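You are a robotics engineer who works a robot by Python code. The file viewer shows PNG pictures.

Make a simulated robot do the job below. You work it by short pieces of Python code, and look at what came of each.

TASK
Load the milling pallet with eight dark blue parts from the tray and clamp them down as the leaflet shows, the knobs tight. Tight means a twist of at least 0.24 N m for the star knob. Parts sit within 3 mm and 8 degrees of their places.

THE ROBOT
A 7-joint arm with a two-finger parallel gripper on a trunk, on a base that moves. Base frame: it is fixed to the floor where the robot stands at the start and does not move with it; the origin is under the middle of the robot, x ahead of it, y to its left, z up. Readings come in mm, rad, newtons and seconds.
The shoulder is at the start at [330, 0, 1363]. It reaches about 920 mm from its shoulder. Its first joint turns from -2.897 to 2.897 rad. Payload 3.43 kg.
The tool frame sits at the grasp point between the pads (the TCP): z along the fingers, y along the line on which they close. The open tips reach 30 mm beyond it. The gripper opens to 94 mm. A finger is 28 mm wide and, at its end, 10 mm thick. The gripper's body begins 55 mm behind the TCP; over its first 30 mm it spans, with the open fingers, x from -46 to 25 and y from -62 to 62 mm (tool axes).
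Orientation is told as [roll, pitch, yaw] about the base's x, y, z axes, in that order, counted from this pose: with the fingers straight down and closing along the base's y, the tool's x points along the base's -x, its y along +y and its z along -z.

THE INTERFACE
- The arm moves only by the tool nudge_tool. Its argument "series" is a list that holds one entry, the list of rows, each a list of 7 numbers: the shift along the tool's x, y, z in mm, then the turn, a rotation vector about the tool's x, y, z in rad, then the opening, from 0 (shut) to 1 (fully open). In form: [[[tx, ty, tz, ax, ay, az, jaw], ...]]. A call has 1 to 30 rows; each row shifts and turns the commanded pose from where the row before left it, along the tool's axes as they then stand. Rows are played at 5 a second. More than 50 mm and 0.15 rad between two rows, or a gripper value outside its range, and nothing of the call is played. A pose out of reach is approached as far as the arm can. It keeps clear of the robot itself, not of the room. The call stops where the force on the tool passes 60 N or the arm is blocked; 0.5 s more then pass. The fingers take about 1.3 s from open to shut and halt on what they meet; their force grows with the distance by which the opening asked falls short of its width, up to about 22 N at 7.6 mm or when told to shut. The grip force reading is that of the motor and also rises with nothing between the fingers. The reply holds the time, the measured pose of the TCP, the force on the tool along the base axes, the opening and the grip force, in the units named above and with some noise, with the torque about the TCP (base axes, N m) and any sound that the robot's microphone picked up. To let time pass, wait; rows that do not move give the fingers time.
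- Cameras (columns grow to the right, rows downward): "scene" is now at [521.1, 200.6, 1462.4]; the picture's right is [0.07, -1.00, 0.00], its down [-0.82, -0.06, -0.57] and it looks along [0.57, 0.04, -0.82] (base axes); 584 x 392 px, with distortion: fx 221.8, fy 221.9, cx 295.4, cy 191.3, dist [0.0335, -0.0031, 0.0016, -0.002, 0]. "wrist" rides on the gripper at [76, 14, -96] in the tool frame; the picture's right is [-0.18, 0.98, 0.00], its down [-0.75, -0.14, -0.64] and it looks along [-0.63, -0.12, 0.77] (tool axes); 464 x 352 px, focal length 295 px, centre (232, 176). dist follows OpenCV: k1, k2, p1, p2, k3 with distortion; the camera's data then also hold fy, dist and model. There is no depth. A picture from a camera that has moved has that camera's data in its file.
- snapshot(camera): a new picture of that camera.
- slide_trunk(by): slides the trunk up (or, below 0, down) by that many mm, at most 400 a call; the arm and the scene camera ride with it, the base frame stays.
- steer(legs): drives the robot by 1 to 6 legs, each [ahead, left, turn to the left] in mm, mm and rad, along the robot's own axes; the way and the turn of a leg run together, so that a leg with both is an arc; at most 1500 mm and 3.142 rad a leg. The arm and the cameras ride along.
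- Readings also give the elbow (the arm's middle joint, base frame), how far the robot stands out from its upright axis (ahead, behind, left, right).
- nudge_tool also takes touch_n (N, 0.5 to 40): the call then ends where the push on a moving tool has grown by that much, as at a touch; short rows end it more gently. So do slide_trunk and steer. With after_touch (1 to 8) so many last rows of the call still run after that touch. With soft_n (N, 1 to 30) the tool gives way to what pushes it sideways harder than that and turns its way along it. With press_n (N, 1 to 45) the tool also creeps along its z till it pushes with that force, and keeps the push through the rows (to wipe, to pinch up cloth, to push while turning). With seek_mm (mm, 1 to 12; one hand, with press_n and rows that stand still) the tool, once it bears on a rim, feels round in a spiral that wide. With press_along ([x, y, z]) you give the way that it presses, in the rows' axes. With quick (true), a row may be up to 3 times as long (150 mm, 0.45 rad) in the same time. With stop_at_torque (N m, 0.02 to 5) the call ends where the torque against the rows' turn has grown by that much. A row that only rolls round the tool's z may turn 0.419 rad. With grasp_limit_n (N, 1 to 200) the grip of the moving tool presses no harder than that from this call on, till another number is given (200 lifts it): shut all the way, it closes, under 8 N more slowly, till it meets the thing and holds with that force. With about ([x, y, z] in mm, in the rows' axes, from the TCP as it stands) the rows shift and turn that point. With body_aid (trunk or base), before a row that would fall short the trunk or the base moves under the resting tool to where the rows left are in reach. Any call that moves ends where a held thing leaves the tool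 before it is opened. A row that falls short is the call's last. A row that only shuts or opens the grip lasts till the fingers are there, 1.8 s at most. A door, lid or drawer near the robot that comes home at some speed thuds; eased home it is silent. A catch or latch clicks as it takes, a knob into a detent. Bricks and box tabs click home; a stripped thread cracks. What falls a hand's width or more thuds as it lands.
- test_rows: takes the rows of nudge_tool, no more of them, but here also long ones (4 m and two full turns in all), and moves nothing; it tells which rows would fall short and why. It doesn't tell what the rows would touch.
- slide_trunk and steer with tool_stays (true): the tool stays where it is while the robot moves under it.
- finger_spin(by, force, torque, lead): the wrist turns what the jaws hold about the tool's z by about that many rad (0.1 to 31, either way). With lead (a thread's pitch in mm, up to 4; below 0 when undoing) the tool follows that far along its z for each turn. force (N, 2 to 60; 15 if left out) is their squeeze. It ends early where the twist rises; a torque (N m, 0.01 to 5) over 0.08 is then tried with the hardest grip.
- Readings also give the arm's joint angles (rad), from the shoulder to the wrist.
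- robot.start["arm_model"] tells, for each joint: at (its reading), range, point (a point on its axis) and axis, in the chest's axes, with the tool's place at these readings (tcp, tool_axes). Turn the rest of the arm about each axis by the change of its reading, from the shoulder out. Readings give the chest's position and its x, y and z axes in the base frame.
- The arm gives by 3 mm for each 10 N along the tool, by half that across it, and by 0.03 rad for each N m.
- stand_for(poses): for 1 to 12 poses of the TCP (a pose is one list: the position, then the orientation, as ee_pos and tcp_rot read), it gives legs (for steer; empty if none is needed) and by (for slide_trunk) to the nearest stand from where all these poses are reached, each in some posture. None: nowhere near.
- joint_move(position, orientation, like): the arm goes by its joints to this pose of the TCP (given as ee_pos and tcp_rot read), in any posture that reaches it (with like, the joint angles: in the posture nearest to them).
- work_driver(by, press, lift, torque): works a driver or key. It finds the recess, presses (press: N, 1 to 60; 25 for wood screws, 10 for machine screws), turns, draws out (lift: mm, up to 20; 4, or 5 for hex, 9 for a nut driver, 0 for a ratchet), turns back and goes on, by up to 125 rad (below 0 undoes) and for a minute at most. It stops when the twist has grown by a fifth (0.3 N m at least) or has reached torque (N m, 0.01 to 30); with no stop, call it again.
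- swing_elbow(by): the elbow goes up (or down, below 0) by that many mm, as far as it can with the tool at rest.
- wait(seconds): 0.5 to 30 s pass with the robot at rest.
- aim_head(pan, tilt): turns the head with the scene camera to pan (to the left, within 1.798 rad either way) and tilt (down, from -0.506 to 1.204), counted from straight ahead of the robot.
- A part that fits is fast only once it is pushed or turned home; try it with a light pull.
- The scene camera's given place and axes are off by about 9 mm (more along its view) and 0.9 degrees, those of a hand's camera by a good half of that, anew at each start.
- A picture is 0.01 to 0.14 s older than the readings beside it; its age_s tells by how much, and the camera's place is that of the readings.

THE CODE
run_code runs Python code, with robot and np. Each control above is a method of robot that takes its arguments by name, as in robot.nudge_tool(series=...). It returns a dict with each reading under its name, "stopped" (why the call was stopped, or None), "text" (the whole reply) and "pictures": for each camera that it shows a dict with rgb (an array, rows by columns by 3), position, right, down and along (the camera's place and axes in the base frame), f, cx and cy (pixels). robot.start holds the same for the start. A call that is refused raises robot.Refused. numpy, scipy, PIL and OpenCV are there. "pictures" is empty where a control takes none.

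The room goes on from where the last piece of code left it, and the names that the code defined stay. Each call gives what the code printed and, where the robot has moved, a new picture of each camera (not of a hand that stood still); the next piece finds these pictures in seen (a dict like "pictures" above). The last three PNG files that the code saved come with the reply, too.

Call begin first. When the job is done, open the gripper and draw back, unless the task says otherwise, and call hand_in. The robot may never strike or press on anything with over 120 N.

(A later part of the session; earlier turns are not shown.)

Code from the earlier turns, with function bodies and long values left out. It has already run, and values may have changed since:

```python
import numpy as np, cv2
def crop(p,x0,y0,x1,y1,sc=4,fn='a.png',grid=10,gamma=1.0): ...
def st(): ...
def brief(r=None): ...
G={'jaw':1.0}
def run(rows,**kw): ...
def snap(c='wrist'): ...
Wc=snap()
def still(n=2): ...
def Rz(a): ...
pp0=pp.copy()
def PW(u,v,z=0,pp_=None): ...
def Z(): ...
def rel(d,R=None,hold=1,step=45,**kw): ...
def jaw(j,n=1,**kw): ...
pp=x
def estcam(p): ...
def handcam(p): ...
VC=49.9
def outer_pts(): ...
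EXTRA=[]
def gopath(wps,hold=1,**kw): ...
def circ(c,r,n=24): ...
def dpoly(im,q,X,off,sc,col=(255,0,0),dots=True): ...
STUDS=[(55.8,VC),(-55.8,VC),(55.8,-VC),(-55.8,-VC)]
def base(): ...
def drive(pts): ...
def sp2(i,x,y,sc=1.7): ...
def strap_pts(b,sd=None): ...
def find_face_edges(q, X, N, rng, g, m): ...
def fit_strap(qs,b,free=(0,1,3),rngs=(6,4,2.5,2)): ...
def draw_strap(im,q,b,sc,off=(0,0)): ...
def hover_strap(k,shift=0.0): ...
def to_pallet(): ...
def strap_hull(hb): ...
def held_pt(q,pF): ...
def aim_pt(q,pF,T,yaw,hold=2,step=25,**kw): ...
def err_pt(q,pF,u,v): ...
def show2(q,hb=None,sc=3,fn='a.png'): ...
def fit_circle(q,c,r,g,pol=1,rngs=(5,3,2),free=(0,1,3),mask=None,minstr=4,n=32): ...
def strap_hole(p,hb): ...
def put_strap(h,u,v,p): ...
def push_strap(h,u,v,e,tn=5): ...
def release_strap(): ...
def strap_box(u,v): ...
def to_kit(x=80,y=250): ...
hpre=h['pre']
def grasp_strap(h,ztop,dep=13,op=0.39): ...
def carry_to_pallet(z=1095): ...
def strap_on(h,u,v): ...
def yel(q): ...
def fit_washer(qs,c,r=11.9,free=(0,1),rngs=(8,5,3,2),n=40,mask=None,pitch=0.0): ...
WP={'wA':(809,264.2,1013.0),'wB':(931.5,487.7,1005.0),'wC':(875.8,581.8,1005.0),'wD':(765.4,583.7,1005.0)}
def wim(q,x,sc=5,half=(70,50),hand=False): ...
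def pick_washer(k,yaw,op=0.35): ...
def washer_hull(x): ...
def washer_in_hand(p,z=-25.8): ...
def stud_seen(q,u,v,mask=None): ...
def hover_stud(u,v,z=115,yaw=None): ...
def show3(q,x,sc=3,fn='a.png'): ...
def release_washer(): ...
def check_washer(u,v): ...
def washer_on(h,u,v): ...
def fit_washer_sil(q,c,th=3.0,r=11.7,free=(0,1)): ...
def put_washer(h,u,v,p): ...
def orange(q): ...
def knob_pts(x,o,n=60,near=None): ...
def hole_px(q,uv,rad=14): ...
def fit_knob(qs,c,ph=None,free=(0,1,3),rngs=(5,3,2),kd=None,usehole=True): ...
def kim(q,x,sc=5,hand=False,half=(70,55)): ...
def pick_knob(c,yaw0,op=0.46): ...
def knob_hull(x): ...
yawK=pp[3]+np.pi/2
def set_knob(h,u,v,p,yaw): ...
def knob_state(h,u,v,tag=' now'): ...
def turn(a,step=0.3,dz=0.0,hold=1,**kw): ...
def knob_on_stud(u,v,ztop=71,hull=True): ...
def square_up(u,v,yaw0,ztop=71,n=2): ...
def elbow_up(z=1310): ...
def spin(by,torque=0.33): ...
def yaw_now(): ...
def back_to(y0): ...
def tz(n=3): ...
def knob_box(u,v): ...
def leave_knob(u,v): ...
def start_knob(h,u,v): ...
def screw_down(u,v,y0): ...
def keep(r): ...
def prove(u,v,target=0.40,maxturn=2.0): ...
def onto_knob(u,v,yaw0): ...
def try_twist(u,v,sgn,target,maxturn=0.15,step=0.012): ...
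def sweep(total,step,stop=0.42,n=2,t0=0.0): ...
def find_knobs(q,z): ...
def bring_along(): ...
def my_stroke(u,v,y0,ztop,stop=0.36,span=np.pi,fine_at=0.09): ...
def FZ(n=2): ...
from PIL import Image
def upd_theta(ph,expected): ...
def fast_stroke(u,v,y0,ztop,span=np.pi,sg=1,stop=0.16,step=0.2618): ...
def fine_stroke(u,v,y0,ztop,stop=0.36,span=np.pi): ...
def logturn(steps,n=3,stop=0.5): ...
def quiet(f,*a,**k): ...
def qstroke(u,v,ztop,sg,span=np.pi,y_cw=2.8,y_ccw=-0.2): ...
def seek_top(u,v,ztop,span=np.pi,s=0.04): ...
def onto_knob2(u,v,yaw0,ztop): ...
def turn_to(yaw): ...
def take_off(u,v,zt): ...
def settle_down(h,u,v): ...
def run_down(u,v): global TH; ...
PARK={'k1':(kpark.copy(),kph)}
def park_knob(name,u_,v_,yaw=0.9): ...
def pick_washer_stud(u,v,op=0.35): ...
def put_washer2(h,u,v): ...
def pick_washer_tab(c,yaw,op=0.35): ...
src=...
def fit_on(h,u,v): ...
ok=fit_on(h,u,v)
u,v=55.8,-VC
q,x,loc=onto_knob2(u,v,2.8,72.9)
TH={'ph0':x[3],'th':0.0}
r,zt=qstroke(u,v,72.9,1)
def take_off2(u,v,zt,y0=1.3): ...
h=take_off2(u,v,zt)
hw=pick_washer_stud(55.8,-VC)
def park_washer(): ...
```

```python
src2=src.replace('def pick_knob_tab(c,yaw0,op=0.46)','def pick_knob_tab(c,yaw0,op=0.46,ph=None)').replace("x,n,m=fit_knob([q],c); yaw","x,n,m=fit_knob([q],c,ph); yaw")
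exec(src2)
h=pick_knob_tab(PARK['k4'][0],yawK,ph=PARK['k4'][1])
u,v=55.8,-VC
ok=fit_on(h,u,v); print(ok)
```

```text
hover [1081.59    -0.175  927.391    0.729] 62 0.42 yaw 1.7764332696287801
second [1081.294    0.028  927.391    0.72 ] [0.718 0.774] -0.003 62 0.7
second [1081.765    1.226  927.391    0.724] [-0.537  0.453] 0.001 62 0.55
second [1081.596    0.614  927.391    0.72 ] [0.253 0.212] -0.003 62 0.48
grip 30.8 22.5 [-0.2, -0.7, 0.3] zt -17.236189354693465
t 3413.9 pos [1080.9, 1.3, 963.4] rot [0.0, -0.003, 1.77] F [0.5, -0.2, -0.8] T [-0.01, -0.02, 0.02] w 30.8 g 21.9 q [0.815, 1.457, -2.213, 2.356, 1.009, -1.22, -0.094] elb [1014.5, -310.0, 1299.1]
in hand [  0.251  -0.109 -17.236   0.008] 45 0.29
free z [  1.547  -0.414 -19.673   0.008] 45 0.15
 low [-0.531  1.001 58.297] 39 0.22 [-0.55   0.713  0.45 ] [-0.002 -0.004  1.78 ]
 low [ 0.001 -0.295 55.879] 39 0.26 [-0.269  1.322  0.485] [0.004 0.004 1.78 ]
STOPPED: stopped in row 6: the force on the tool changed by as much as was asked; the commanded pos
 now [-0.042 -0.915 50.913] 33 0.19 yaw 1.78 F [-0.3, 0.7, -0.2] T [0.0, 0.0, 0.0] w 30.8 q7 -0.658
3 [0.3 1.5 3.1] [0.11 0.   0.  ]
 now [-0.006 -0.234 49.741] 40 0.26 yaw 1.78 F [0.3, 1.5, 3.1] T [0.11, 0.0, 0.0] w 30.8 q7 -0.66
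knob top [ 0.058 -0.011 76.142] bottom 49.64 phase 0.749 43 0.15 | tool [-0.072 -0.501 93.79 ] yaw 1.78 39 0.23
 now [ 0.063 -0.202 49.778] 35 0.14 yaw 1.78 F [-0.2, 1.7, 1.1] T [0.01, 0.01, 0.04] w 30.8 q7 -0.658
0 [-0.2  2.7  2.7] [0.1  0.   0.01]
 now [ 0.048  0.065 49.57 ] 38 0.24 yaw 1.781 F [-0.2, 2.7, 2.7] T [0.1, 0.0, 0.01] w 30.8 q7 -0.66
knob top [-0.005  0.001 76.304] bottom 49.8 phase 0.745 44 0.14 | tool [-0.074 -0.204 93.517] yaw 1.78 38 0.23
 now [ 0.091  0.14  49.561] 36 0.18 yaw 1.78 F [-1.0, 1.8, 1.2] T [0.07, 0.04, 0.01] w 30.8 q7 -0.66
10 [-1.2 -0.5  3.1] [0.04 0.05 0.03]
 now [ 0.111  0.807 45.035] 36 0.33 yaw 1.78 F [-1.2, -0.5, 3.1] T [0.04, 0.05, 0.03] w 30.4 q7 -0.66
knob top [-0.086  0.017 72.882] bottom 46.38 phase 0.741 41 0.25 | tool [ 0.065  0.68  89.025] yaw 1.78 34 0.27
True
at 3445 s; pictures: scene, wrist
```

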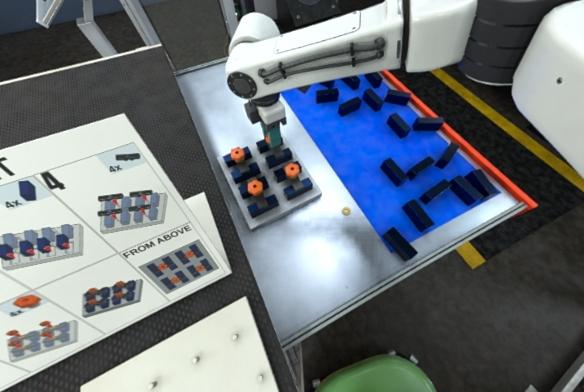

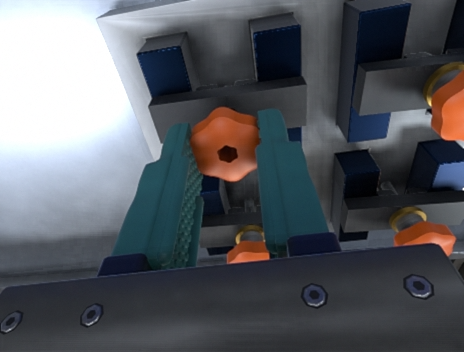

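```python
zt=run_down(u,v)
lg,zt=fine_stroke(u,v,2.8,zt,stop=0.22,span=1.4)
```

```text
knob top [ 0.052 -0.01  72.949] bottom 46.45 phase 0.738 62 0.29 | tool [ 0.418  0.69  87.667] yaw 1.771 35 0.34
  theta -0.01 -> 3.14 top 72.83 T 0.0 F [3.2, -1.0, 0.4]
  theta 3.14 -> 6.29 top 72.1 T 0.0 F [-2.3, -0.5, 1.8]
  theta 6.28 -> 9.42 top 71.68 T 0.04 F [-0.4, 1.0, 2.6]
  theta 9.41 -> 12.56 top 70.97 T 0.04 F [3.9, -0.3, -1.0]
  theta 12.55 -> 15.69 top 70.34 T 0.04 F [3.2, 2.1, 0.1]
  theta 15.69 -> 18.83 top 69.69 T 0.02 F [2.9, -0.3, 0.1]
  theta 18.81 -> 21.94 top 69.12 T 0.0 F [-1.5, -1.0, 1.1]
  theta 21.93 -> 24.03 top 68.58 T 0.02 F [-0.1, -0.3, 1.9]
knob top [ 0.045  0.058 68.017] bottom 41.52 phase 0.805 62 0.38 | tool [-0.247  0.138 83.476] yaw 2.889 56 0.21
knob top [ 0.055  0.071 68.015] bottom 41.51 phase 0.805 62 0.32 | tool [-0.241  0.138 83.475] yaw 2.889 56 0.21
  24.14:0.02 24.26:0.01 24.38:0.01 24.50:0.01 24.62:-0.03 24.74:0.08 24.80:0.14 24.83:0.18 24.86:0.19 24.89:0.21 24.92:0.25
  side 2.0 Fz -0.2
at 3535 s; pictures: scene, wrist
```

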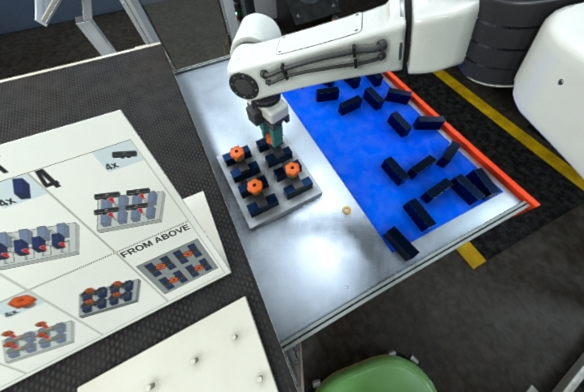

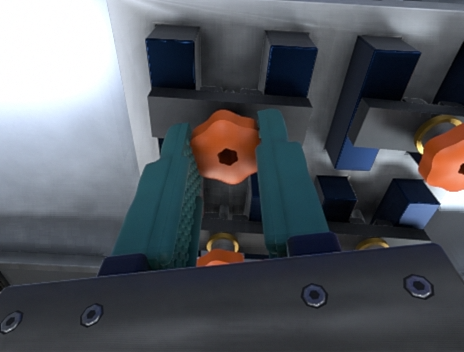

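```python
lg=logturn([-0.1]*4,n=1,stop=0.55)
zt=68.0
for i in range(7):
    r,zt=qstroke(u,v,zt,-1)
    if r.get('stopped'): break
h=take_off2(u,v,zt); brief()
```

```text
24.82:-0.12 24.72:-0.06 24.62:-0.06 24.52:-0.05
  side 2.5 Fz -0.0
  theta 24.53 -> 21.38 top 67.7 T 0.0 F [1.5, -1.3, -0.1]
  theta 21.39 -> 18.25 top 68.45 T 0.0 F [4.7, -0.1, 0.0]
  theta 18.25 -> 15.11 top 69.15 T -0.01 F [3.0, 1.7, 0.1]
  theta 15.1 -> 11.96 top 69.88 T -0.03 F [6.5, 1.0, -0.1]
  theta 11.96 -> 8.81 top 70.45 T -0.04 F [2.7, -1.9, -0.3]
  theta 8.81 -> 5.67 top 71.14 T -0.02 F [2.8, 2.4, -2.3]
  theta 5.66 -> 2.51 top 71.45 T -0.01 F [-2.5, -2.1, -0.1]
knob top [ 0.064 -0.047 71.919] bottom 45.42 phase 0.331 63 0.19 | tool [-0.748  0.371 90.721] yaw 1.358 40 0.19
knob top [-0.015  0.011 71.876] bottom 45.38 phase 0.33 62 0.21 | tool [-0.028 -0.137 87.488] yaw 1.377 40 0.17
knob top [ 0.003 -0.002 71.946] bottom 45.45 phase 0.33 62 0.24 | tool [-0.002 -0.136 87.54 ] yaw 1.377 41 0.18
STOPPED: it has come off its thread and is still held
['fingers rolled: -5.411', 'strokes: 3', 'stopped: it has come off its thread and is still held']
t 3626.1 pos [1325.7, 58.9, 1016.5] rot [0.007, -0.003, -2.632] F [0.0, 0.5, 0.3] T [-0.01, 0.01, -0.03] w 30.6 g 21.4 q [0.438, 1.342, -1.677, 1.515, 1.344, -1.459, -2.553] elb [1088.7, -186.3, 1269.2]
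in hand [  0.563  -0.122 -15.594   0.014] 49 0.24
in hand [  0.622  -0.154 -15.594   0.013] 48 0.26
t 3632.7 pos [1326.4, 57.8, 1028.9] rot [0.007, -0.003, -2.632] F [-0.1, 1.1, -0.3] T [0.02, -0.02, 0.0] w 30.6 g 21.6 q [0.443, 1.356, -1.663, 1.527, 1.356, -1.477, -2.55] elb [1086.8, -184.6, 1275.0]
at 3633 s; pictures: scene, wrist
```

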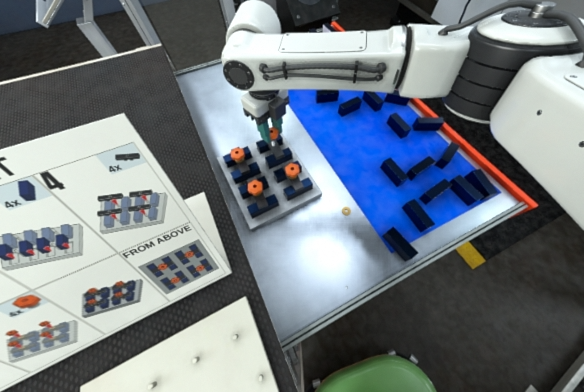

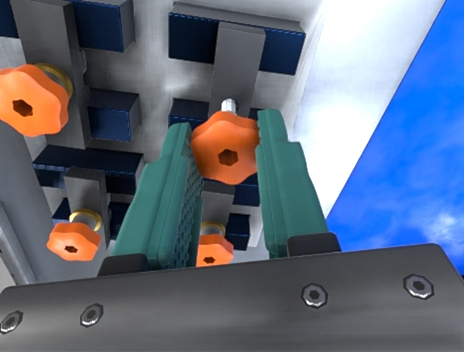

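```python
run([[0,0,-8,0,0,0,0.0]]*4+[Z()]); brief()
park_knob('k4',-195,-60,yaw=yawK); elbow_up()
hw=pick_washer_tab(WP['wp'],yawK)
Image.fromarray(wim(hw['held'],hw['x0'],hand=True)).save('b.png')
rel([0,0,100],step=15,hold=0); elbow_up()
gopath([(PW(0,-135,127),yawK)],hold=0)
print(put_washer2(hw,55.8,-VC))
```

```text
t 3633.9 pos [1324.6, 59.2, 1062.4] rot [0.005, -0.003, -2.632] F [0.0, 0.5, 0.0] T [-0.01, -0.02, 0.02] w 30.6 g 21.3 q [0.45, 1.393, -1.621, 1.56, 1.391, -1.525, -2.536] elb [1090.2, -189.5, 1290.8]
STOPPED: stopped in row 12: the force on the tool changed by as much as was asked; the commanded po
1 [0.7 0.2 1.9] [1080.9   -1.9  944. ]
[1080.517   -1.407  927.391    0.727] 62 0.47467297908120176 [1080.657   -2.415  943.18 ]
hover [1101.453  -73.898  904.2     11.9      0.   ] 33 0.52
second [1101.446  -73.504  904.2     11.9      0.   ] [-1.556  1.588] 34 0.46
STOPPED: stopped in row 9: the force on the tool changed by as much as was asked; the commanded pos
tool above washer top 25.743315099772644 [0.7, 0.0, 1.0]
grip 20.4 22.3 [0.1, 0.3, 1.1]
washer [ -2.32   -0.774 -25.5  ] 10 0.29 hole [ -2.439   0.081 -25.5     4.349] 32 0.23
 low [-0.004  1.351 61.127] 39 0.26
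 low [ 0.747 -0.523 60.404] 35 0.22
 low [ 0.182 -0.211 60.806] 37 0.23
STOPPED: stopped in row 12: the force on the tool changed by as much as was asked; the commanded po
 end [-0.026 -0.503 41.484] 31 0.23 [-0.3, 0.5, 1.1] 20.4
washer on pallet [ 0.581  2.767 38.114] 34 0.09
True
at 3676 s; pictures: scene, wrist, b.png, a.png
```

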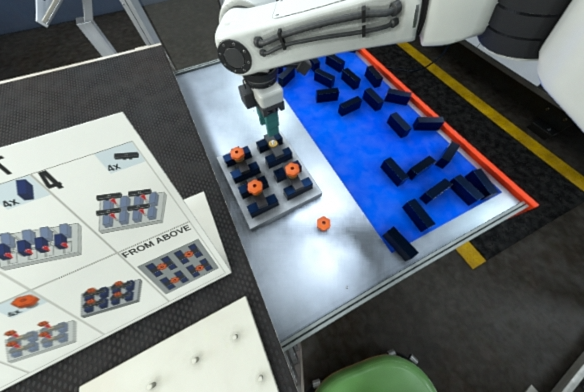

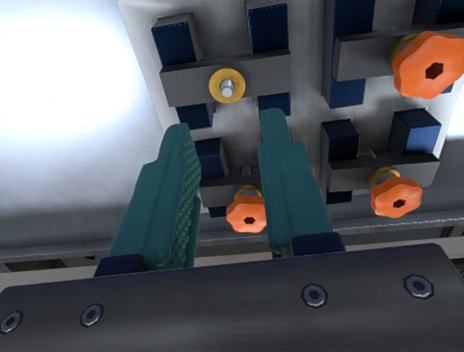

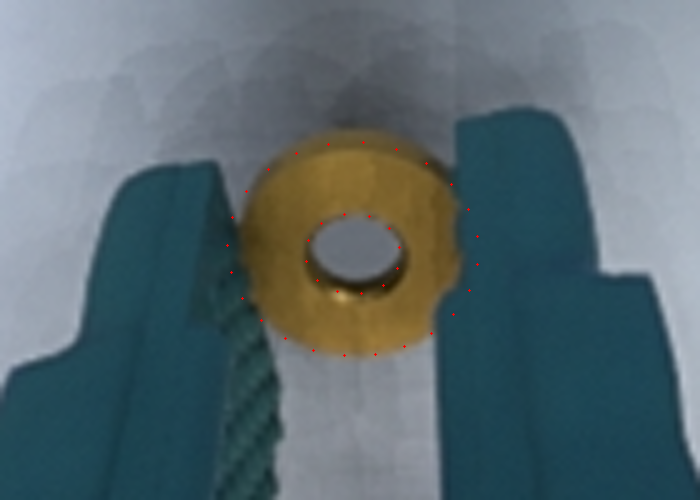

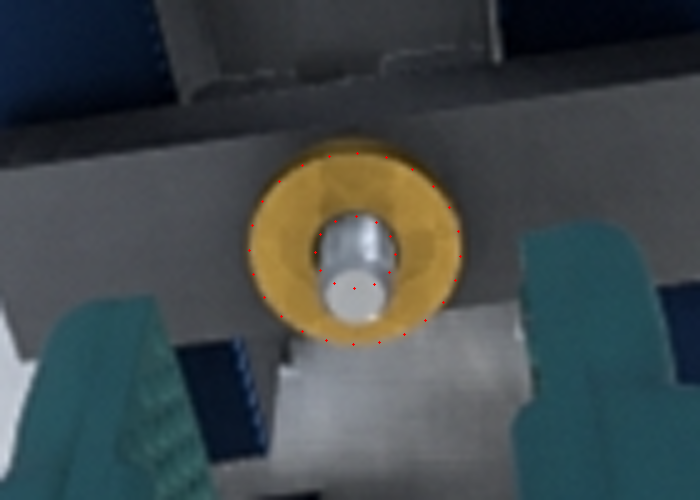

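```python
elbow_up(); gopath([(PW(0,-120,132),yawK)],hold=0)
h=pick_knob_tab(PARK['k4'][0],yawK,ph=PARK['k4'][1])
u,v=55.8,-VC
ok=fit_on(h,u,v); print(ok)
```

```text
hover [1081.542   -1.306  927.391    0.739] 62 0.53 yaw 1.7859177322400446
second [1080.731   -1.55   927.391    0.73 ] [-0.854  0.21 ] -0.012 62 0.67
second [1082.233   -0.364  927.391    0.726] [0.033 0.453] -0.017 62 0.38
second [1082.181   -0.367  927.391    0.727] [0.034 0.445] -0.016 62 0.41
grip 30.6 22.4 [0.7, -0.2, 2.1] zt -17.24402158971884
t 3688.8 pos [1080.1, 0.9, 962.9] rot [0.0, 0.0, 1.79] F [0.7, 0.7, -0.4] T [0.02, 0.03, 0.01] w 30.6 g 21.9 q [0.826, 1.45, -2.201, 2.365, 1.011, -1.241, -0.119] elb [1015.4, -309.7, 1292.9]
in hand [  0.557  -0.162 -17.244   0.   ] 45 0.28
free z [  1.633  -0.423 -19.22    1.046] 45 0.17
 low [-0.61  -0.068 57.669] 34 0.15 [-0.079  0.642 -0.127] [ 0.001 -0.002  1.771]
 low [-0.091 -0.072 56.419] 34 0.18 [0.037 0.473 0.443] [ 0.001 -0.002  1.771]
STOPPED: stopped in row 10: the force on the tool changed by as much as was asked; the commanded po
 now [ 0.215  1.069 44.688] 32 0.18 yaw 1.772 F [-1.3, 1.5, -2.2] T [0.04, 0.03, 0.0] w 30.6 q7 -0.658
3 [-0.2  3.1  3.6] [ 0.05  0.06 -0.01]
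 now [ 0.267  1.048 44.702] 33 0.16 yaw 1.772 F [-0.2, 3.1, 3.6] T [0.05, 0.06, -0.01] w 30.6 q7 -0.658
knob top [-0.028  0.006 72.598] bottom 46.1 phase 0.733 44 0.18 | tool [ 0.052  0.225 88.652] yaw 1.772 31 0.17
True
at 3703 s; pictures: scene, wrist
```

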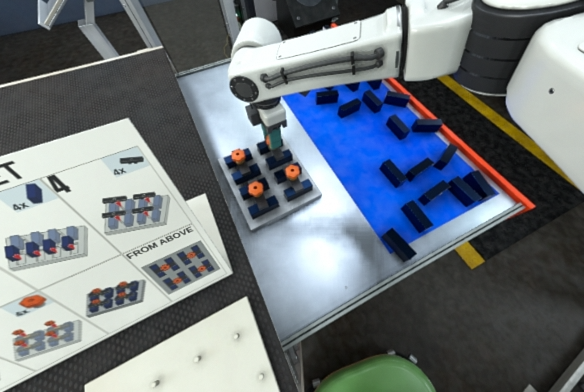

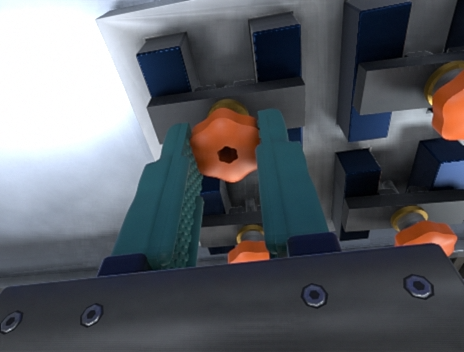

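```python
zt=run_down(u,v)
lg,zt=fine_stroke(u,v,2.8,zt,stop=0.44,span=1.5); print('held twist',tz(5),st()['width'])
jaw(0.5); still(2); q,x,loc=knob_on_stud(u,v,67.5); leave_knob(u,v); elbow_up()
PHS={(u,v):x[3]}
```

```text
knob top [-0.093  0.019 72.78 ] bottom 46.28 phase 0.737 62 0.28 | tool [ 0.256  0.462 88.31 ] yaw 1.772 29 0.22
  theta -0.0 -> 3.13 top 72.7 T 0.02 F [4.9, 0.7, -0.2]
  theta 3.14 -> 6.29 top 72.15 T 0.03 F [1.2, -1.1, 0.0]
  theta 6.28 -> 9.43 top 71.73 T 0.03 F [3.4, -4.2, 0.3]
  theta 9.42 -> 12.57 top 70.74 T 0.06 F [2.7, -1.3, 1.3]
  theta 12.55 -> 15.69 top 70.41 T 0.02 F [2.2, 0.0, 1.5]
  theta 15.69 -> 18.83 top 69.55 T -0.02 F [-0.6, -0.5, 0.4]
  theta 18.83 -> 21.97 top 69.18 T 0.02 F [3.1, 1.4, 0.2]
  theta 21.97 -> 24.07 top 68.36 T 0.06 F [-0.8, 3.4, 1.1]
knob top [-0.085 -0.102 68.158] bottom 41.66 phase 0.759 62 0.36 | tool [ 0.755  0.269 81.754] yaw 2.841 58 0.26
knob top [ 0.066  0.079 67.964] bottom 41.46 phase 0.752 63 0.33 | tool [-0.204 -0.024 84.515] yaw 2.849 57 0.17
  24.19:0.06 24.31:0.08 24.37:0.07 24.43:0.08 24.49:0.08 24.55:0.09 24.61:0.09 24.67:0.09 24.73:0.11 24.79:0.18 24.82:0.21 24.85:0.24 24.88:0.25 24.91:0.28 24.94:0.27 24.97:0.31 25.00:0.34 25.03:0.34 25.06:0.38 25.09:0.40 25.12:0.40 25.15:0.41 25.18:0.41 25.21:0.59
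  side 3.5 Fz 0.7
held twist 0.512 30.4
knob top [-0.132  0.035 67.812] bottom 41.31 phase 0.724 64 0.28 | tool [-0.521  0.5   84.484] yaw 1.731 40 0.2
at 3815 s; pictures: scene, wrist
```

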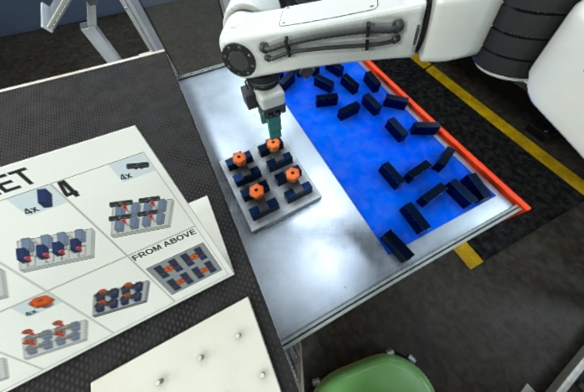

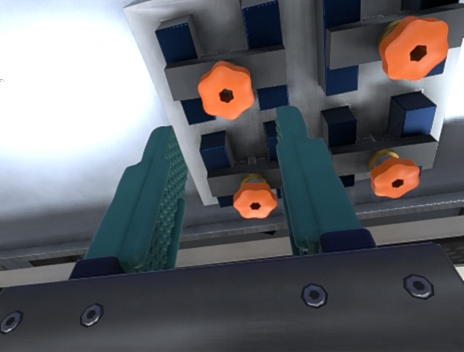

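```python
def redo(u,v):
    global TH
    elbow_up(); q,x,loc=quiet(onto_knob2,u,v,0.0,67.3); TH={'ph0':x[3],'th':0.0}; print('top',loc[2].round(2),'phase',x[3].round(3))
    jaw(0.0); still(2)
    lg=logturn([-0.015]*2+[-0.1]*2+[-0.25]*11,n=1,stop=0.45); zt=68.0
    for i in range(6):
        r,zt=quiet(qstroke,u,v,zt,-1); assert not r.get('stopped')
    print('backed off to',round(TH['th'],2),'top',round(zt,2))
    for i in range(6):
        r,zt=quiet(qstroke,u,v,zt,1); assert not r.get('stopped')
    jaw(0.5); back_to(2.8); q,x,loc=quiet(square_up,u,v,2.8,zt,n=2); th=upd_theta(x[3],TH['th']); print('last stroke from',round(th,2))
    jaw(0.0); still(1); n=int(np.ceil((-th-0.16)/0.25)); s=(-th-0.16)/n
    lg=logturn([s]*n+[0.015]*24,n=2,stop=0.38); t=tz(5); print('held twist',round(t,2),st()['width'])
    assert t>0.3
    jaw(0.5); still(2); q,x,loc=knob_on_stud(u,v,67.3); PHS[u,v]=x[3]
    rel([0,0,25],step=10,hold=0); rel([0,0,40],hold=1); elbow_up()
redo(55.8,VC)
```

```text
top 68.02 phase 1.01
  -0.01:-0.15 -0.03:-0.10 -0.13:-0.17 -0.23:-0.14 -0.48:-0.13 -0.73:-0.23 -0.98:-0.10 -1.23:-0.05 -1.48:-0.12 -1.73:-0.07 -1.98:-0.03 -2.23:-0.05 -2.48:-0.05 -2.73:0.00 -2.98:0.00
  side 3.6 Fz -0.7
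backed off to -21.92 top 72.36
last stroke from -3.08
  -2.84:0.07 -2.59:0.08 -2.35:0.07 -2.11:0.09 -1.86:0.08 -1.62:0.09 -1.38:0.10 -1.13:0.12 -0.89:0.17 -0.65:0.14 -0.40:0.19 -0.16:0.16 -0.15:0.17 -0.13:0.16 -0.12:0.20 -0.10:0.17 -0.09:0.15 -0.07:0.18 -0.06:0.20 -0.04:0.17 -0.03:0.18 -0.01:0.19 0.00:0.21 0.02:0.17 0.03:0.47
  side 4.8 Fz 0.1
held twist 0.47 30.3
knob top [-0.028 -0.054 68.194] bottom 41.69 phase 0.988 60 0.6 | tool [ 0.563 -0.142 83.043] yaw -0.057 16 0.34
at 3981 s; pictures: scene, wrist
```

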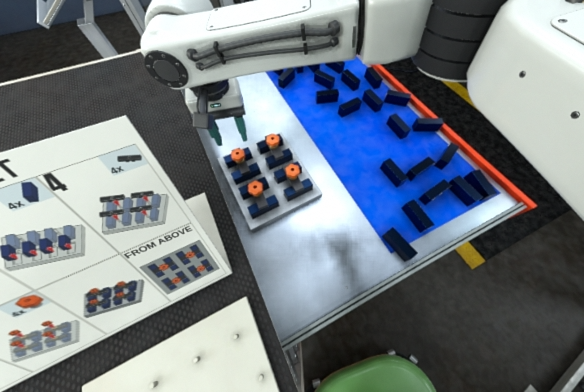

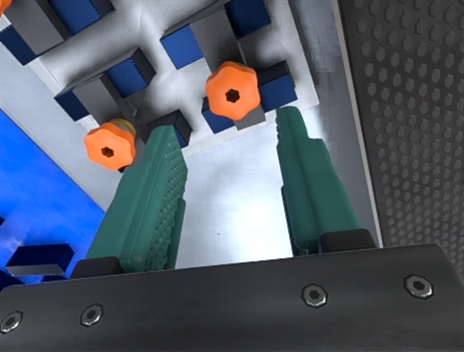

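```python
redo(-55.8,VC)
redo(-55.8,-VC)
```

```text
top 67.28 phase 0.859
  -0.01:-0.10 -0.03:-0.11 -0.13:-0.20 -0.23:-0.19 -0.48:-0.18 -0.73:-0.14 -0.98:-0.21 -1.23:-0.08 -1.48:-0.07 -1.73:-0.07 -1.98:-0.08 -2.23:-0.05 -2.48:-0.06 -2.73:-0.09 -2.98:-0.06
  side 2.3 Fz 1.6
backed off to -21.86 top 71.44
last stroke from -3.25
  -3.01:0.02 -2.77:-0.01 -2.54:0.03 -2.30:0.07 -2.06:0.11 -1.82:0.08 -1.59:0.10 -1.35:0.11 -1.11:0.11 -0.87:0.14 -0.64:0.16 -0.40:0.22 -0.16:0.20 -0.15:0.17 -0.13:0.18 -0.12:0.19 -0.10:0.22 -0.09:0.16 -0.07:0.27 -0.06:0.53
  side 2.6 Fz 0.1
held twist 0.52 30.5
knob top [ 0.05   0.084 67.818] bottom 41.32 phase 0.961 64 0.31 | tool [-0.058  0.046 85.408] yaw -0.139 31 0.33
top 67.38 phase 0.963
  -0.01:-0.07 -0.03:-0.13 -0.13:-0.16 -0.23:-0.17 -0.48:-0.13 -0.73:-0.17 -0.98:-0.17 -1.23:-0.08 -1.48:-0.08 -1.73:-0.08 -1.98:-0.10 -2.23:-0.06 -2.48:-0.07 -2.73:-0.05 -2.98:-0.04
  side 4.0 Fz -0.1
backed off to -21.9 top 71.49
last stroke from -3.32
  -3.08:0.01 -2.84:0.03 -2.59:0.04 -2.35:0.07 -2.11:0.08 -1.86:0.09 -1.62:0.09 -1.38:0.13 -1.13:0.11 -0.89:0.14 -0.65:0.15 -0.40:0.21 -0.16:0.18 -0.15:0.20 -0.13:0.17 -0.12:0.16 -0.10:0.16 -0.09:0.15 -0.07:0.21 -0.06:0.18 -0.04:0.20 -0.03:0.16 -0.01:0.21 0.00:0.18 0.02:0.42
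  side 4.1 Fz 0.0
held twist 0.39 30.1
knob top [ 0.305  0.538 67.253] bottom 40.75 phase 0.978 64 0.32 | tool [-0.118  0.363 83.618] yaw -0.115 39 0.24
at 4308 s; pictures: scene, wrist
```

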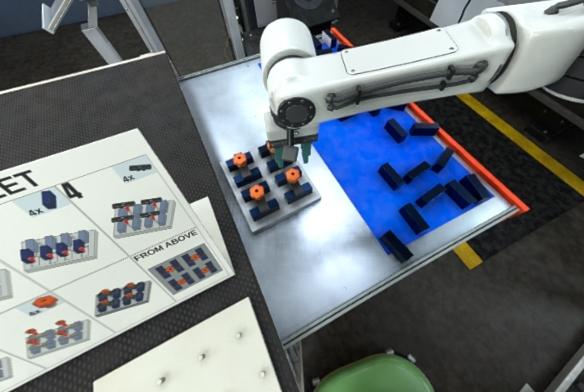

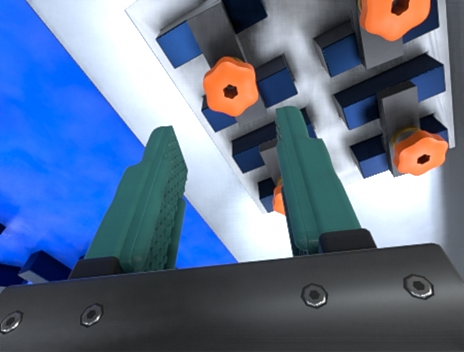

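```python
print(pp0,pp)
for (u_,v_) in STUDS:
    a=pp0[:2]+Rz(pp0[3])[:2,:2]@[u_,v_]; print((u_,v_),'moved',np.linalg.norm(PW(u_,v_,0)[:2]-a).round(1))
u,v=-55.8,VC
q,x,loc=onto_knob2(u,v,0.0,67.3); TH={'ph0':x[3],'th':0.0}
jaw(0.0); still(2)
def approach(th_to=-0.14,stop=0.36):
    d=th_to-TH['th']; n=int(np.ceil(abs(d)/0.25)); quiet(logturn,[d/n]*n,n=1,stop=0.33)
    lg=quiet(logturn,[0.02]*22,n=2,stop=stop); print('stop at',lg[-1,0].round(3),'T',lg[-4:,1].round(2),'yaw',round(yaw_now(),3))
for back in (0.4,1.2,2.9,2.9):
    d=-back-TH['th']; n=int(np.ceil(abs(d)/0.25)); quiet(logturn,[-0.015]*2+[(d+0.03)/n]*n,n=1,stop=0.45); approach()
```

```text
[1246.036  134.194  924.784    0.328] [1260.221   96.675  924.408    0.204]
(55.8, 49.9) moved 47.9
(-55.8, 49.9) moved 34.5
(55.8, -49.9) moved 46.9
(-55.8, -49.9) moved 33.1
knob top [ 0.053  0.121 67.61 ] bottom 41.11 phase 0.954 63 0.19 | tool [ -2.609   2.191 106.378] yaw 0.005 36 0.31
knob top [ 0.095  0.175 67.589] bottom 41.09 phase 0.96 62 0.26 | tool [ 0.296 -0.131 84.03 ] yaw -0.093 29 0.27
knob top [ 0.092  0.168 67.583] bottom 41.08 phase 0.96 62 0.22 | tool [ 0.292 -0.133 84.037] yaw -0.093 29 0.28
stop at 0.04 T [0.17 0.2  0.18 0.52] yaw -0.116
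stop at 0.04 T [0.22 0.2  0.19 0.55] yaw -0.119
stop at 0.04 T [0.21 0.18 0.19 0.51] yaw -0.119
stop at 0.04 T [0.2  0.21 0.22 0.62] yaw -0.123
at 4414 s; pictures: scene, wrist
```

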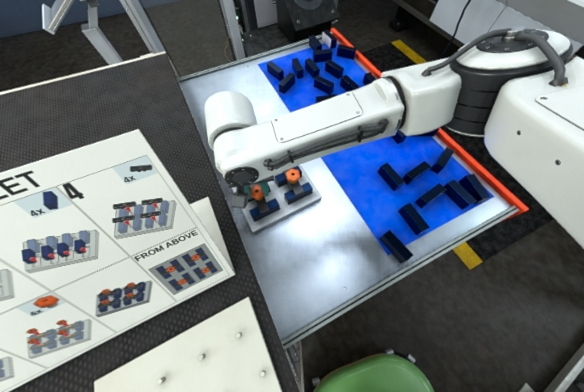

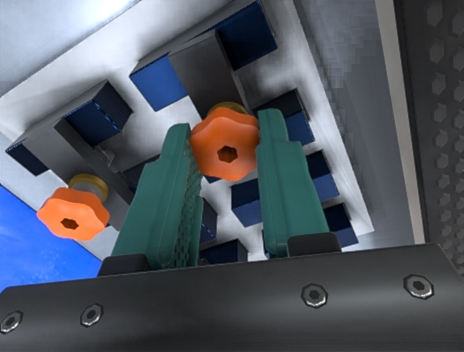

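```python
jaw(0.5); still(2); q,x,loc=knob_on_stud(u,v,67.3); PHS[u,v]=x[3]
rel([0,0,25],step=10,hold=0); rel([0,0,40],hold=1); elbow_up()
crop(hpre,150,40,330,230,5,'a.png',grid=0,gamma=0.7)
crop(Wc,130,70,290,210,6,'b.png',grid=0)
```

```text
knob top [ 0.047  0.076 67.42 ] bottom 40.92 phase 0.962 64 0.36 | tool [ 1.068 -0.173 82.821] yaw -0.138 34 0.29
at 4417 s; pictures: scene, wrist, a.png, b.png
```

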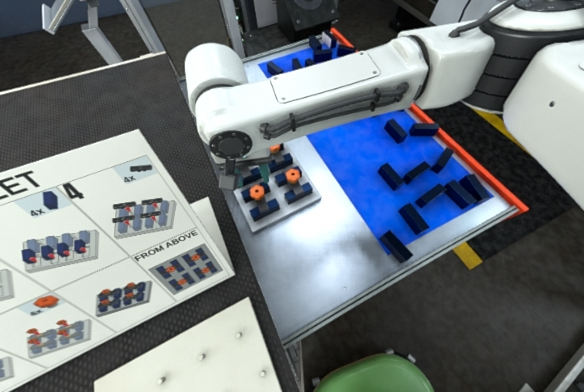

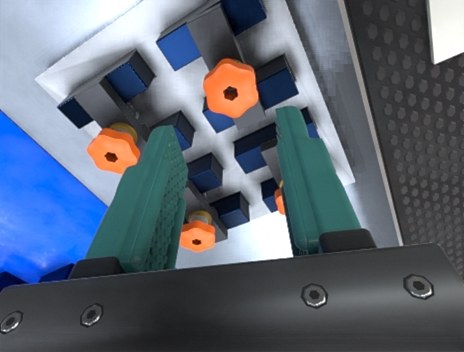

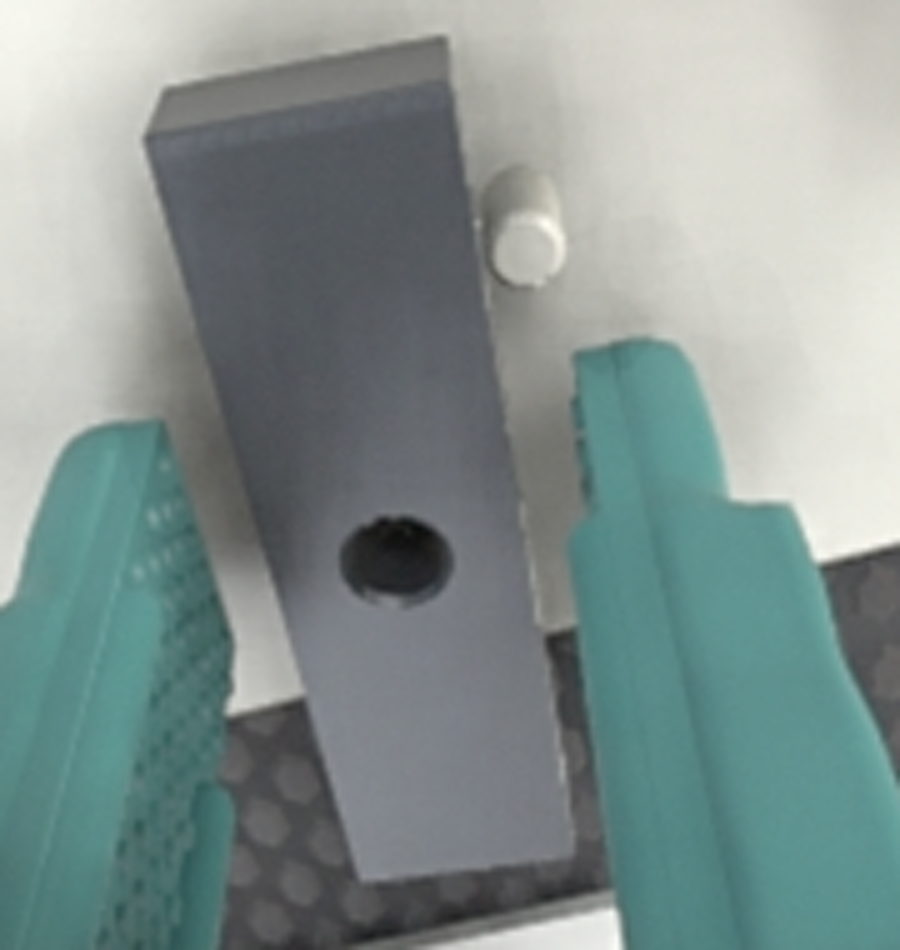

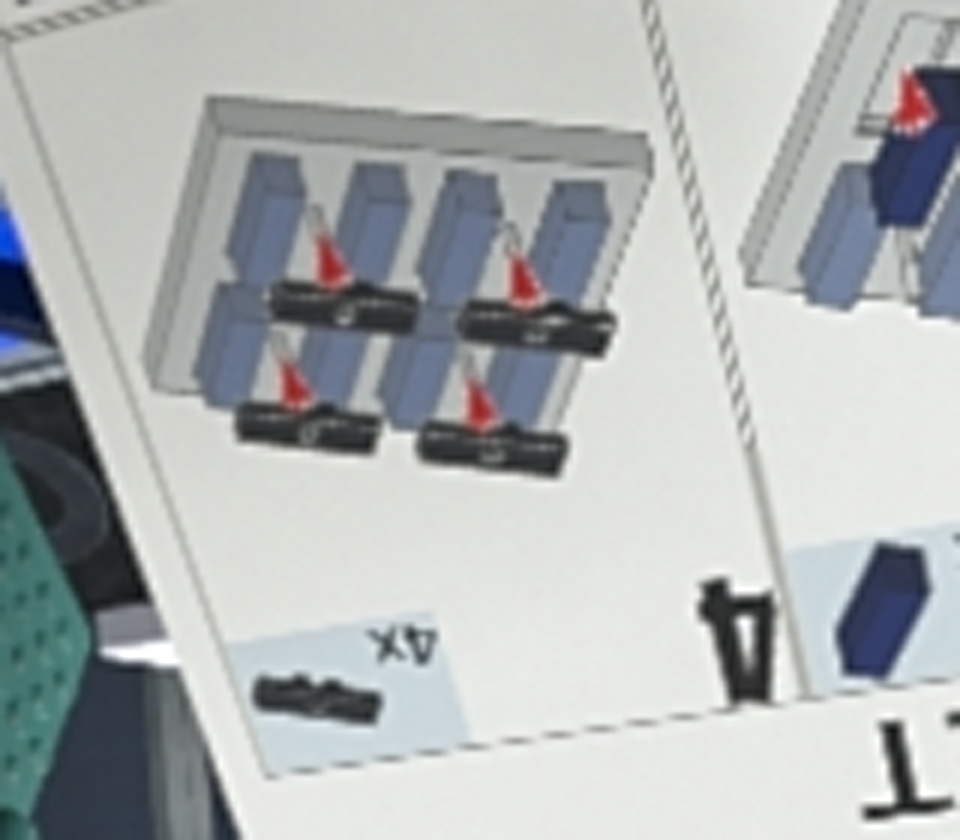

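```python
def unscrew(u,v,total):
    global TH
    elbow_up(); q,x,loc=quiet(onto_knob2,u,v,0.0,67.3); TH={'ph0':x[3],'th':0.0}; print('top',loc[2].round(2),'phase',x[3].round(3))
    jaw(0.0); still(2)
    first=total-2.4-7*np.pi; n=int(np.ceil((first-0.03)/0.25))
    lg=logturn([-0.015]*2+[-(first-0.03)/n]*n,n=1,stop=0.55); zt=67.5+0.2*first
    for i in range(7):
        r,zt=quiet(qstroke,u,v,zt,-1); assert not r.get('stopped')
    print('backed off to',round(TH['th'],2),'top',round(zt,2))
    h=take_off2(u,v,zt); run([[0,0,-8,0,0,0,0.0]]*4+[Z()]); brief(); return h
def set_masks(lst): EXTRA[:]=EXTRA[:4]+[knob_box(*s_) for s_ in lst]
S1_,S2_,S3_,S4_=(55.8,-VC),(55.8,VC),(-55.8,-VC),(-55.8,VC)
set_masks([S1_,S2_,S3_,S4_])
h=unscrew(*S4_,27.0)
park_knob('k3',-195,-60,yaw=yawK); set_masks([S1_,S2_,S3_]); elbow_up()
hw=pick_washer_stud(*S4_)
```

```text
top 67.91 phase 0.958
  -0.01:-0.15 -0.03:-0.14 -0.26:-0.23 -0.50:-0.14 -0.73:-0.15 -0.97:-0.09 -1.20:-0.07 -1.44:-0.04 -1.67:-0.08 -1.91:-0.04 -2.14:-0.09 -2.37:-0.04 -2.61:-0.06
  side 2.3 Fz 1.2
backed off to -24.65 top 71.64
knob top [-0.265  0.141 72.476] bottom 45.98 phase 0.476 62 0.22 | tool [-0.946  0.339 90.229] yaw 1.501 28 0.24
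knob top [-0.319  0.157 72.618] bottom 46.12 phase 0.465 60 0.22 | tool [ 0.29   0.077 88.169] yaw 1.517 26 0.24
knob top [-0.286  0.141 72.538] bottom 46.04 phase 0.467 60 0.25 | tool [ 0.313  0.038 88.13 ] yaw 1.517 28 0.31
STOPPED: it has come off its thread and is still held
['fingers rolled: -2.618', 'strokes: 2', 'stopped: it has come off its thread and is still held']
t 4504.7 pos [1195.8, 134.5, 1018.9] rot [0.001, 0.006, -2.143] F [0.2, 0.4, -0.4] T [-0.02, -0.01, 0.0] w 30.5 g 21.8 q [0.37, 1.595, -2.025, 1.95, 1.414, -1.138, -2.536] elb [1100.5, -167.6, 1366.2]
in hand [ -0.807   0.091 -15.591   0.013] 44 0.77
in hand [ -0.554  -0.037 -15.591   0.017] 40 0.52
t 4512.5 pos [1194.7, 133.6, 1062.6] rot [0.001, 0.004, -2.143] F [0.1, 0.2, -1.0] T [0.02, 0.02, 0.0] w 30.5 g 21.7 q [0.393, 1.658, -1.946, 1.995, 1.491, -1.19, -2.545] elb [1102.7, -174.9, 1390.1]
STOPPED: stopped in row 13: the force on the tool changed by as much as was asked; the commanded po
0 [-0.2 -0.6  1.7] [1082.9    0.2  943.1]
[1082.087    0.014  927.391    0.712] 62 0.5105874028599799 [1082.279   -0.058  942.809]
 tool [-0.177  1.206 91.749] 30 0.18
 tool [-0.414 -1.182 75.984] 30 0.19
 tool [-0.006  0.591 76.55 ] 35 0.27
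 washer [-0.042  0.815 41.   ] 34 0.33
STOPPED: stopped in row 8: the force on the tool changed by as much as was asked; the commanded pos
 tool at touch [ 1.427  0.046 66.506] [-0.3, -0.6, 2.0]
grip 20.5 22.0 [-2.0, -0.2, 1.7]
None 20.5
washer [  1.3     0.313 -25.506] 13 0.2 hole [  0.85   -0.016 -25.506   4.35 ] 32 0.18
at 4539 s; pictures: scene, wrist
```

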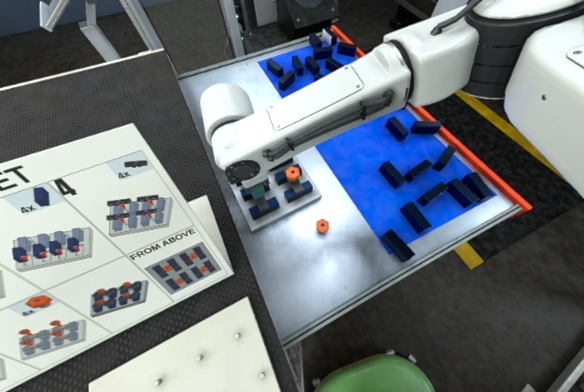

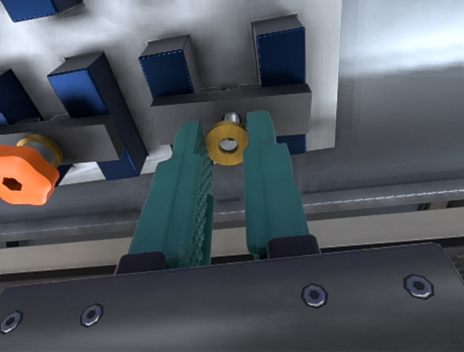

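```python
park_washer()
h=unscrew(*S2_,27.0); set_masks([S1_,S3_])
turn_to(yawK); elbow_up()
u,v=S4_
ok=fit_on(h,u,v); print(ok)
```

```text
20.5
STOPPED: stopped in row 11: the force on the tool changed by as much as was asked; the commanded po
t 4547.8 pos [1104.2, -73.9, 929.7] rot [0.001, 0.0, 1.776] F [0.2, 0.5, 0.5] T [0.02, 0.05, -0.02] w 20.5 g 21.8 q [1.002, 1.401, -2.243, 2.248, 0.984, -1.189, -0.363] elb [964.8, -354.5, 1278.4]
[1101.74   -72.023  904.2     11.9      0.   ] 34 0.4068179926927904
top 68.33 phase 0.928
  -0.01:-0.06 -0.03:-0.12 -0.26:-0.17 -0.50:-0.12 -0.73:-0.10 -0.97:-0.11 -1.20:-0.10 -1.44:-0.06 -1.67:-0.05 -1.91:-0.06 -2.14:-0.05 -2.37:-0.05 -2.61:-0.09
  side 6.0 Fz 0.5
backed off to -24.75 top 72.11
knob top [ 0.149 -0.062 72.65 ] bottom 46.15 phase 0.571 62 0.41 | tool [-0.081 -0.506 89.362] yaw 1.586 30 0.29
knob top [ 0.101 -0.038 72.294] bottom 45.79 phase 0.561 62 0.36 | tool [ 0.096 -0.329 88.703] yaw 1.622 20 0.35
knob top [ 0.081 -0.03  72.286] bottom 45.79 phase 0.559 61 0.41 | tool [ 0.087 -0.292 88.657] yaw 1.622 24 0.26
STOPPED: it has come off its thread and is still held
['fingers rolled: -2.269', 'strokes: 2', 'stopped: it has come off its thread and is still held']
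t 4647.6 pos [1306.2, 154.7, 1020.2] rot [0.001, -0.003, -2.397] F [0.1, 0.7, 0.5] T [0.0, 0.02, -0.03] w 30.7 g 21.6 q [0.243, 1.435, -1.772, 1.475, 1.45, -1.361, -2.632] elb [1111.1, -117.2, 1297.7]
in hand [ -0.185   0.141 -16.371   0.006] 50 0.46
in hand [ -0.104   0.064 -16.371   0.009] 49 0.58
t 4655.6 pos [1306.3, 155.2, 1063.2] rot [0.001, -0.003, -2.397] F [1.3, -0.6, -0.9] T [0.03, 0.03, 0.0] w 30.7 g 21.8 q [0.257, 1.473, -1.724, 1.511, 1.48, -1.415, -2.62] elb [1112.5, -121.4, 1324.7]
 low [ 0.779  0.902 57.646] 36 0.2 [-0.532  1.015 -0.317] [ 0.001 -0.002  1.772]
 low [-0.597  0.154 55.832] 31 0.18 [ 0.101  0.583 -0.468] [ 0.001 -0.001  1.781]
 low [ 0.612 -0.447 56.373] 39 0.22 [-0.708  1.225 -0.562] [-0.006  0.003  1.773]
 low [-0.164  0.057 55.896] 41 0.22 [-0.399  1.578 -0.017] [ 0.    -0.001  1.774]
STOPPED: stopped in row 9: the force on the tool changed by as much as was asked; the commanded pos
 now [-0.166  0.291 46.275] 28 0.2 yaw 1.773 F [-2.4, -1.6, 1.1] T [-0.03, 0.02, -0.02] w 30.7 q7 -0.241
1 [-1.4 -0.5  3.9] [-0.01  0.04 -0.01]
 now [-0.204  0.186 46.231] 31 0.21 yaw 1.773 F [-1.4, -0.5, 3.9] T [-0.01, 0.04, -0.01] w 30.7 q7 -0.241
knob top [-0.268  0.054 72.981] bottom 46.48 phase 0.726 43 0.29 | tool [-0.066 -0.32  89.411] yaw 1.773 31 0.22
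True
at 4669 s; pictures: scene, wrist
```

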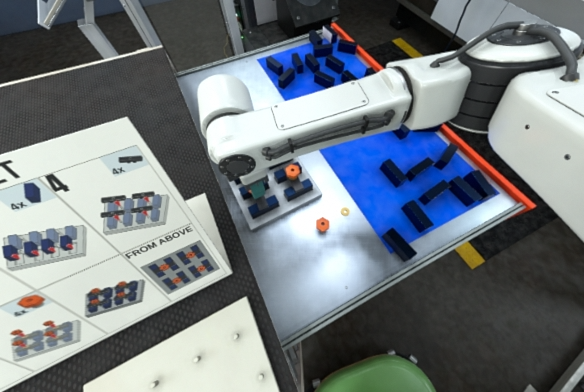

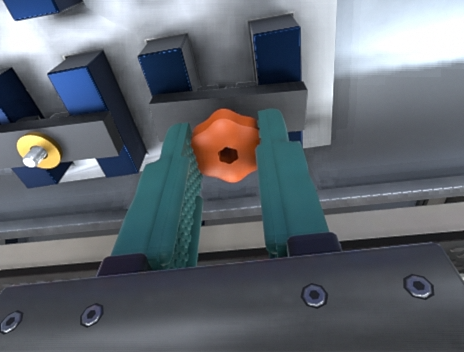

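```python
zt=quiet(run_down,u,v); print(TH)
jaw(0.5); back_to(2.9); q,x,loc=square_up(u,v,2.9,zt,n=1); upd_theta(x[3],TH['th'])
jaw(0.0); still(1)
d=26.9-TH['th']; n=int(d/0.11)
lg=logturn([d/n]*n+[0.02]*14,n=2,stop=0.22)
```

```text
{'ph0': np.float64(0.7254370124028793), 'th': np.float64(24.01634840638865)}
knob top [ 0.049  0.064 67.903] bottom 41.4 phase 0.801 62 0.64 | tool [-0.23   0.263 82.628] yaw 2.894 20 0.28
knob top [ 0.035  0.046 67.894] bottom 41.39 phase 0.801 62 0.65 | tool [-0.273  0.271 82.565] yaw 2.894 19 0.28
  24.12:0.03 24.23:0.01 24.34:0.04 24.45:0.04 24.57:0.02 24.68:0.07 24.79:0.10 24.90:0.21 25.01:0.26
  side 1.7 Fz 0.9
at 4756 s; pictures: scene, wrist
```

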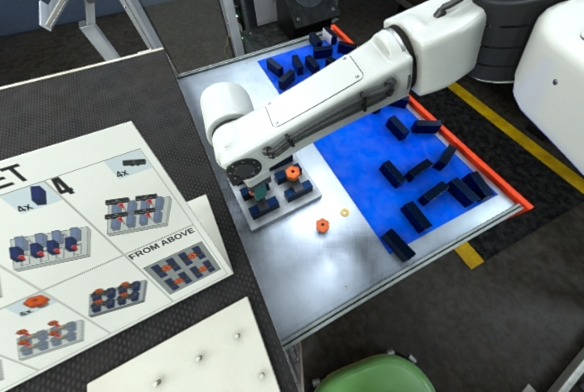

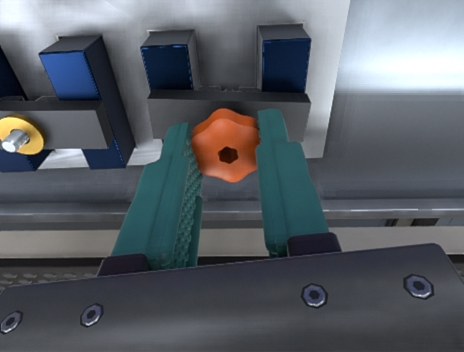

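```python
jaw(0.5); still(2); rel([0,0,25],step=10,hold=0); rel([0,0,30],hold=1); set_masks([S1_,S3_,S4_]); elbow_up()
h=pick_knob_tab(PARK['k3'][0],yawK,ph=PARK['k3'][1])
u,v=S2_
ok=fit_on(h,u,v); print(ok); assert ok
zt=quiet(run_down,u,v); print(TH)
lg,zt=fine_stroke(u,v,2.8,zt,stop=0.36,span=1.4)
```

```text
hover [1081.635    0.362  927.391    0.723] 62 0.47 yaw 1.7697219914705524
second [1081.188   -0.096  927.391    0.734] [-0.68   0.736] 0.017 62 0.72
second [1081.411    0.985  927.391    0.721] [0.183 0.32 ] 0.003 62 0.41
grip 30.4 22.2 [0.3, 0.3, 1.4] zt -17.720073778479673
t 4770.8 pos [1082.3, 1.5, 964.9] rot [-0.003, 0.002, 1.765] F [-0.1, 0.2, 0.0] T [-0.02, -0.01, -0.03] w 30.4 g 21.8 q [0.806, 1.468, -2.229, 2.351, 1.0, -1.203, -0.08] elb [1020.0, -306.8, 1306.1]
in hand [  0.334  -0.057 -17.72    0.005] 44 0.34
free z [  1.943  -0.433 -20.768   0.006] 45 0.14
 low [-1.298 -0.694 57.007] 29 0.27 [-0.612  1.359  0.121] [ 0.004 -0.001  1.775]
 low [-0.443 -0.379 56.209] 28 0.22 [-0.647  2.007 -0.167] [-0.006  0.006  1.775]
STOPPED: stopped in row 9: the force on the tool changed by as much as was asked; the commanded pos
 now [ 0.314  0.525 45.457] 28 0.2 yaw 1.776 F [0.0, 2.2, -3.3] T [0.1, -0.03, 0.0] w 30.4 q7 -0.504
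4 [-1.7  2.8  4.2] [0.05 0.03 0.02]
 now [ 0.337  0.17  45.444] 29 0.25 yaw 1.777 F [-1.7, 2.8, 4.2] T [0.05, 0.03, 0.02] w 30.4 q7 -0.511
knob top [ 0.285 -0.06  72.386] bottom 45.89 phase 0.755 52 0.48 | tool [ 0.137 -0.094 89.937] yaw 1.777 29 0.21
True
{'ph0': np.float64(0.74938039382624), 'th': np.float64(24.127347019429354)}
knob top [ 0.089  0.098 67.927] bottom 41.43 phase 0.703 62 0.32 | tool [ 0.552 -0.038 83.462] yaw 2.804 31 0.18
knob top [ 0.12   0.127 68.052] bottom 41.55 phase 0.706 62 0.31 | tool [-0.323 -0.434 83.086] yaw 2.794 34 0.23
  24.25:0.05 24.37:0.06 24.49:0.07 24.55:0.04 24.67:0.06 24.79:0.06 24.91:0.05 25.03:0.05 25.15:0.08 25.21:0.06 25.33:0.08 25.39:0.07 25.51:0.09 25.53:0.07
  side 3.0 Fz 0.0
at 4881 s; pictures: scene, wrist
```

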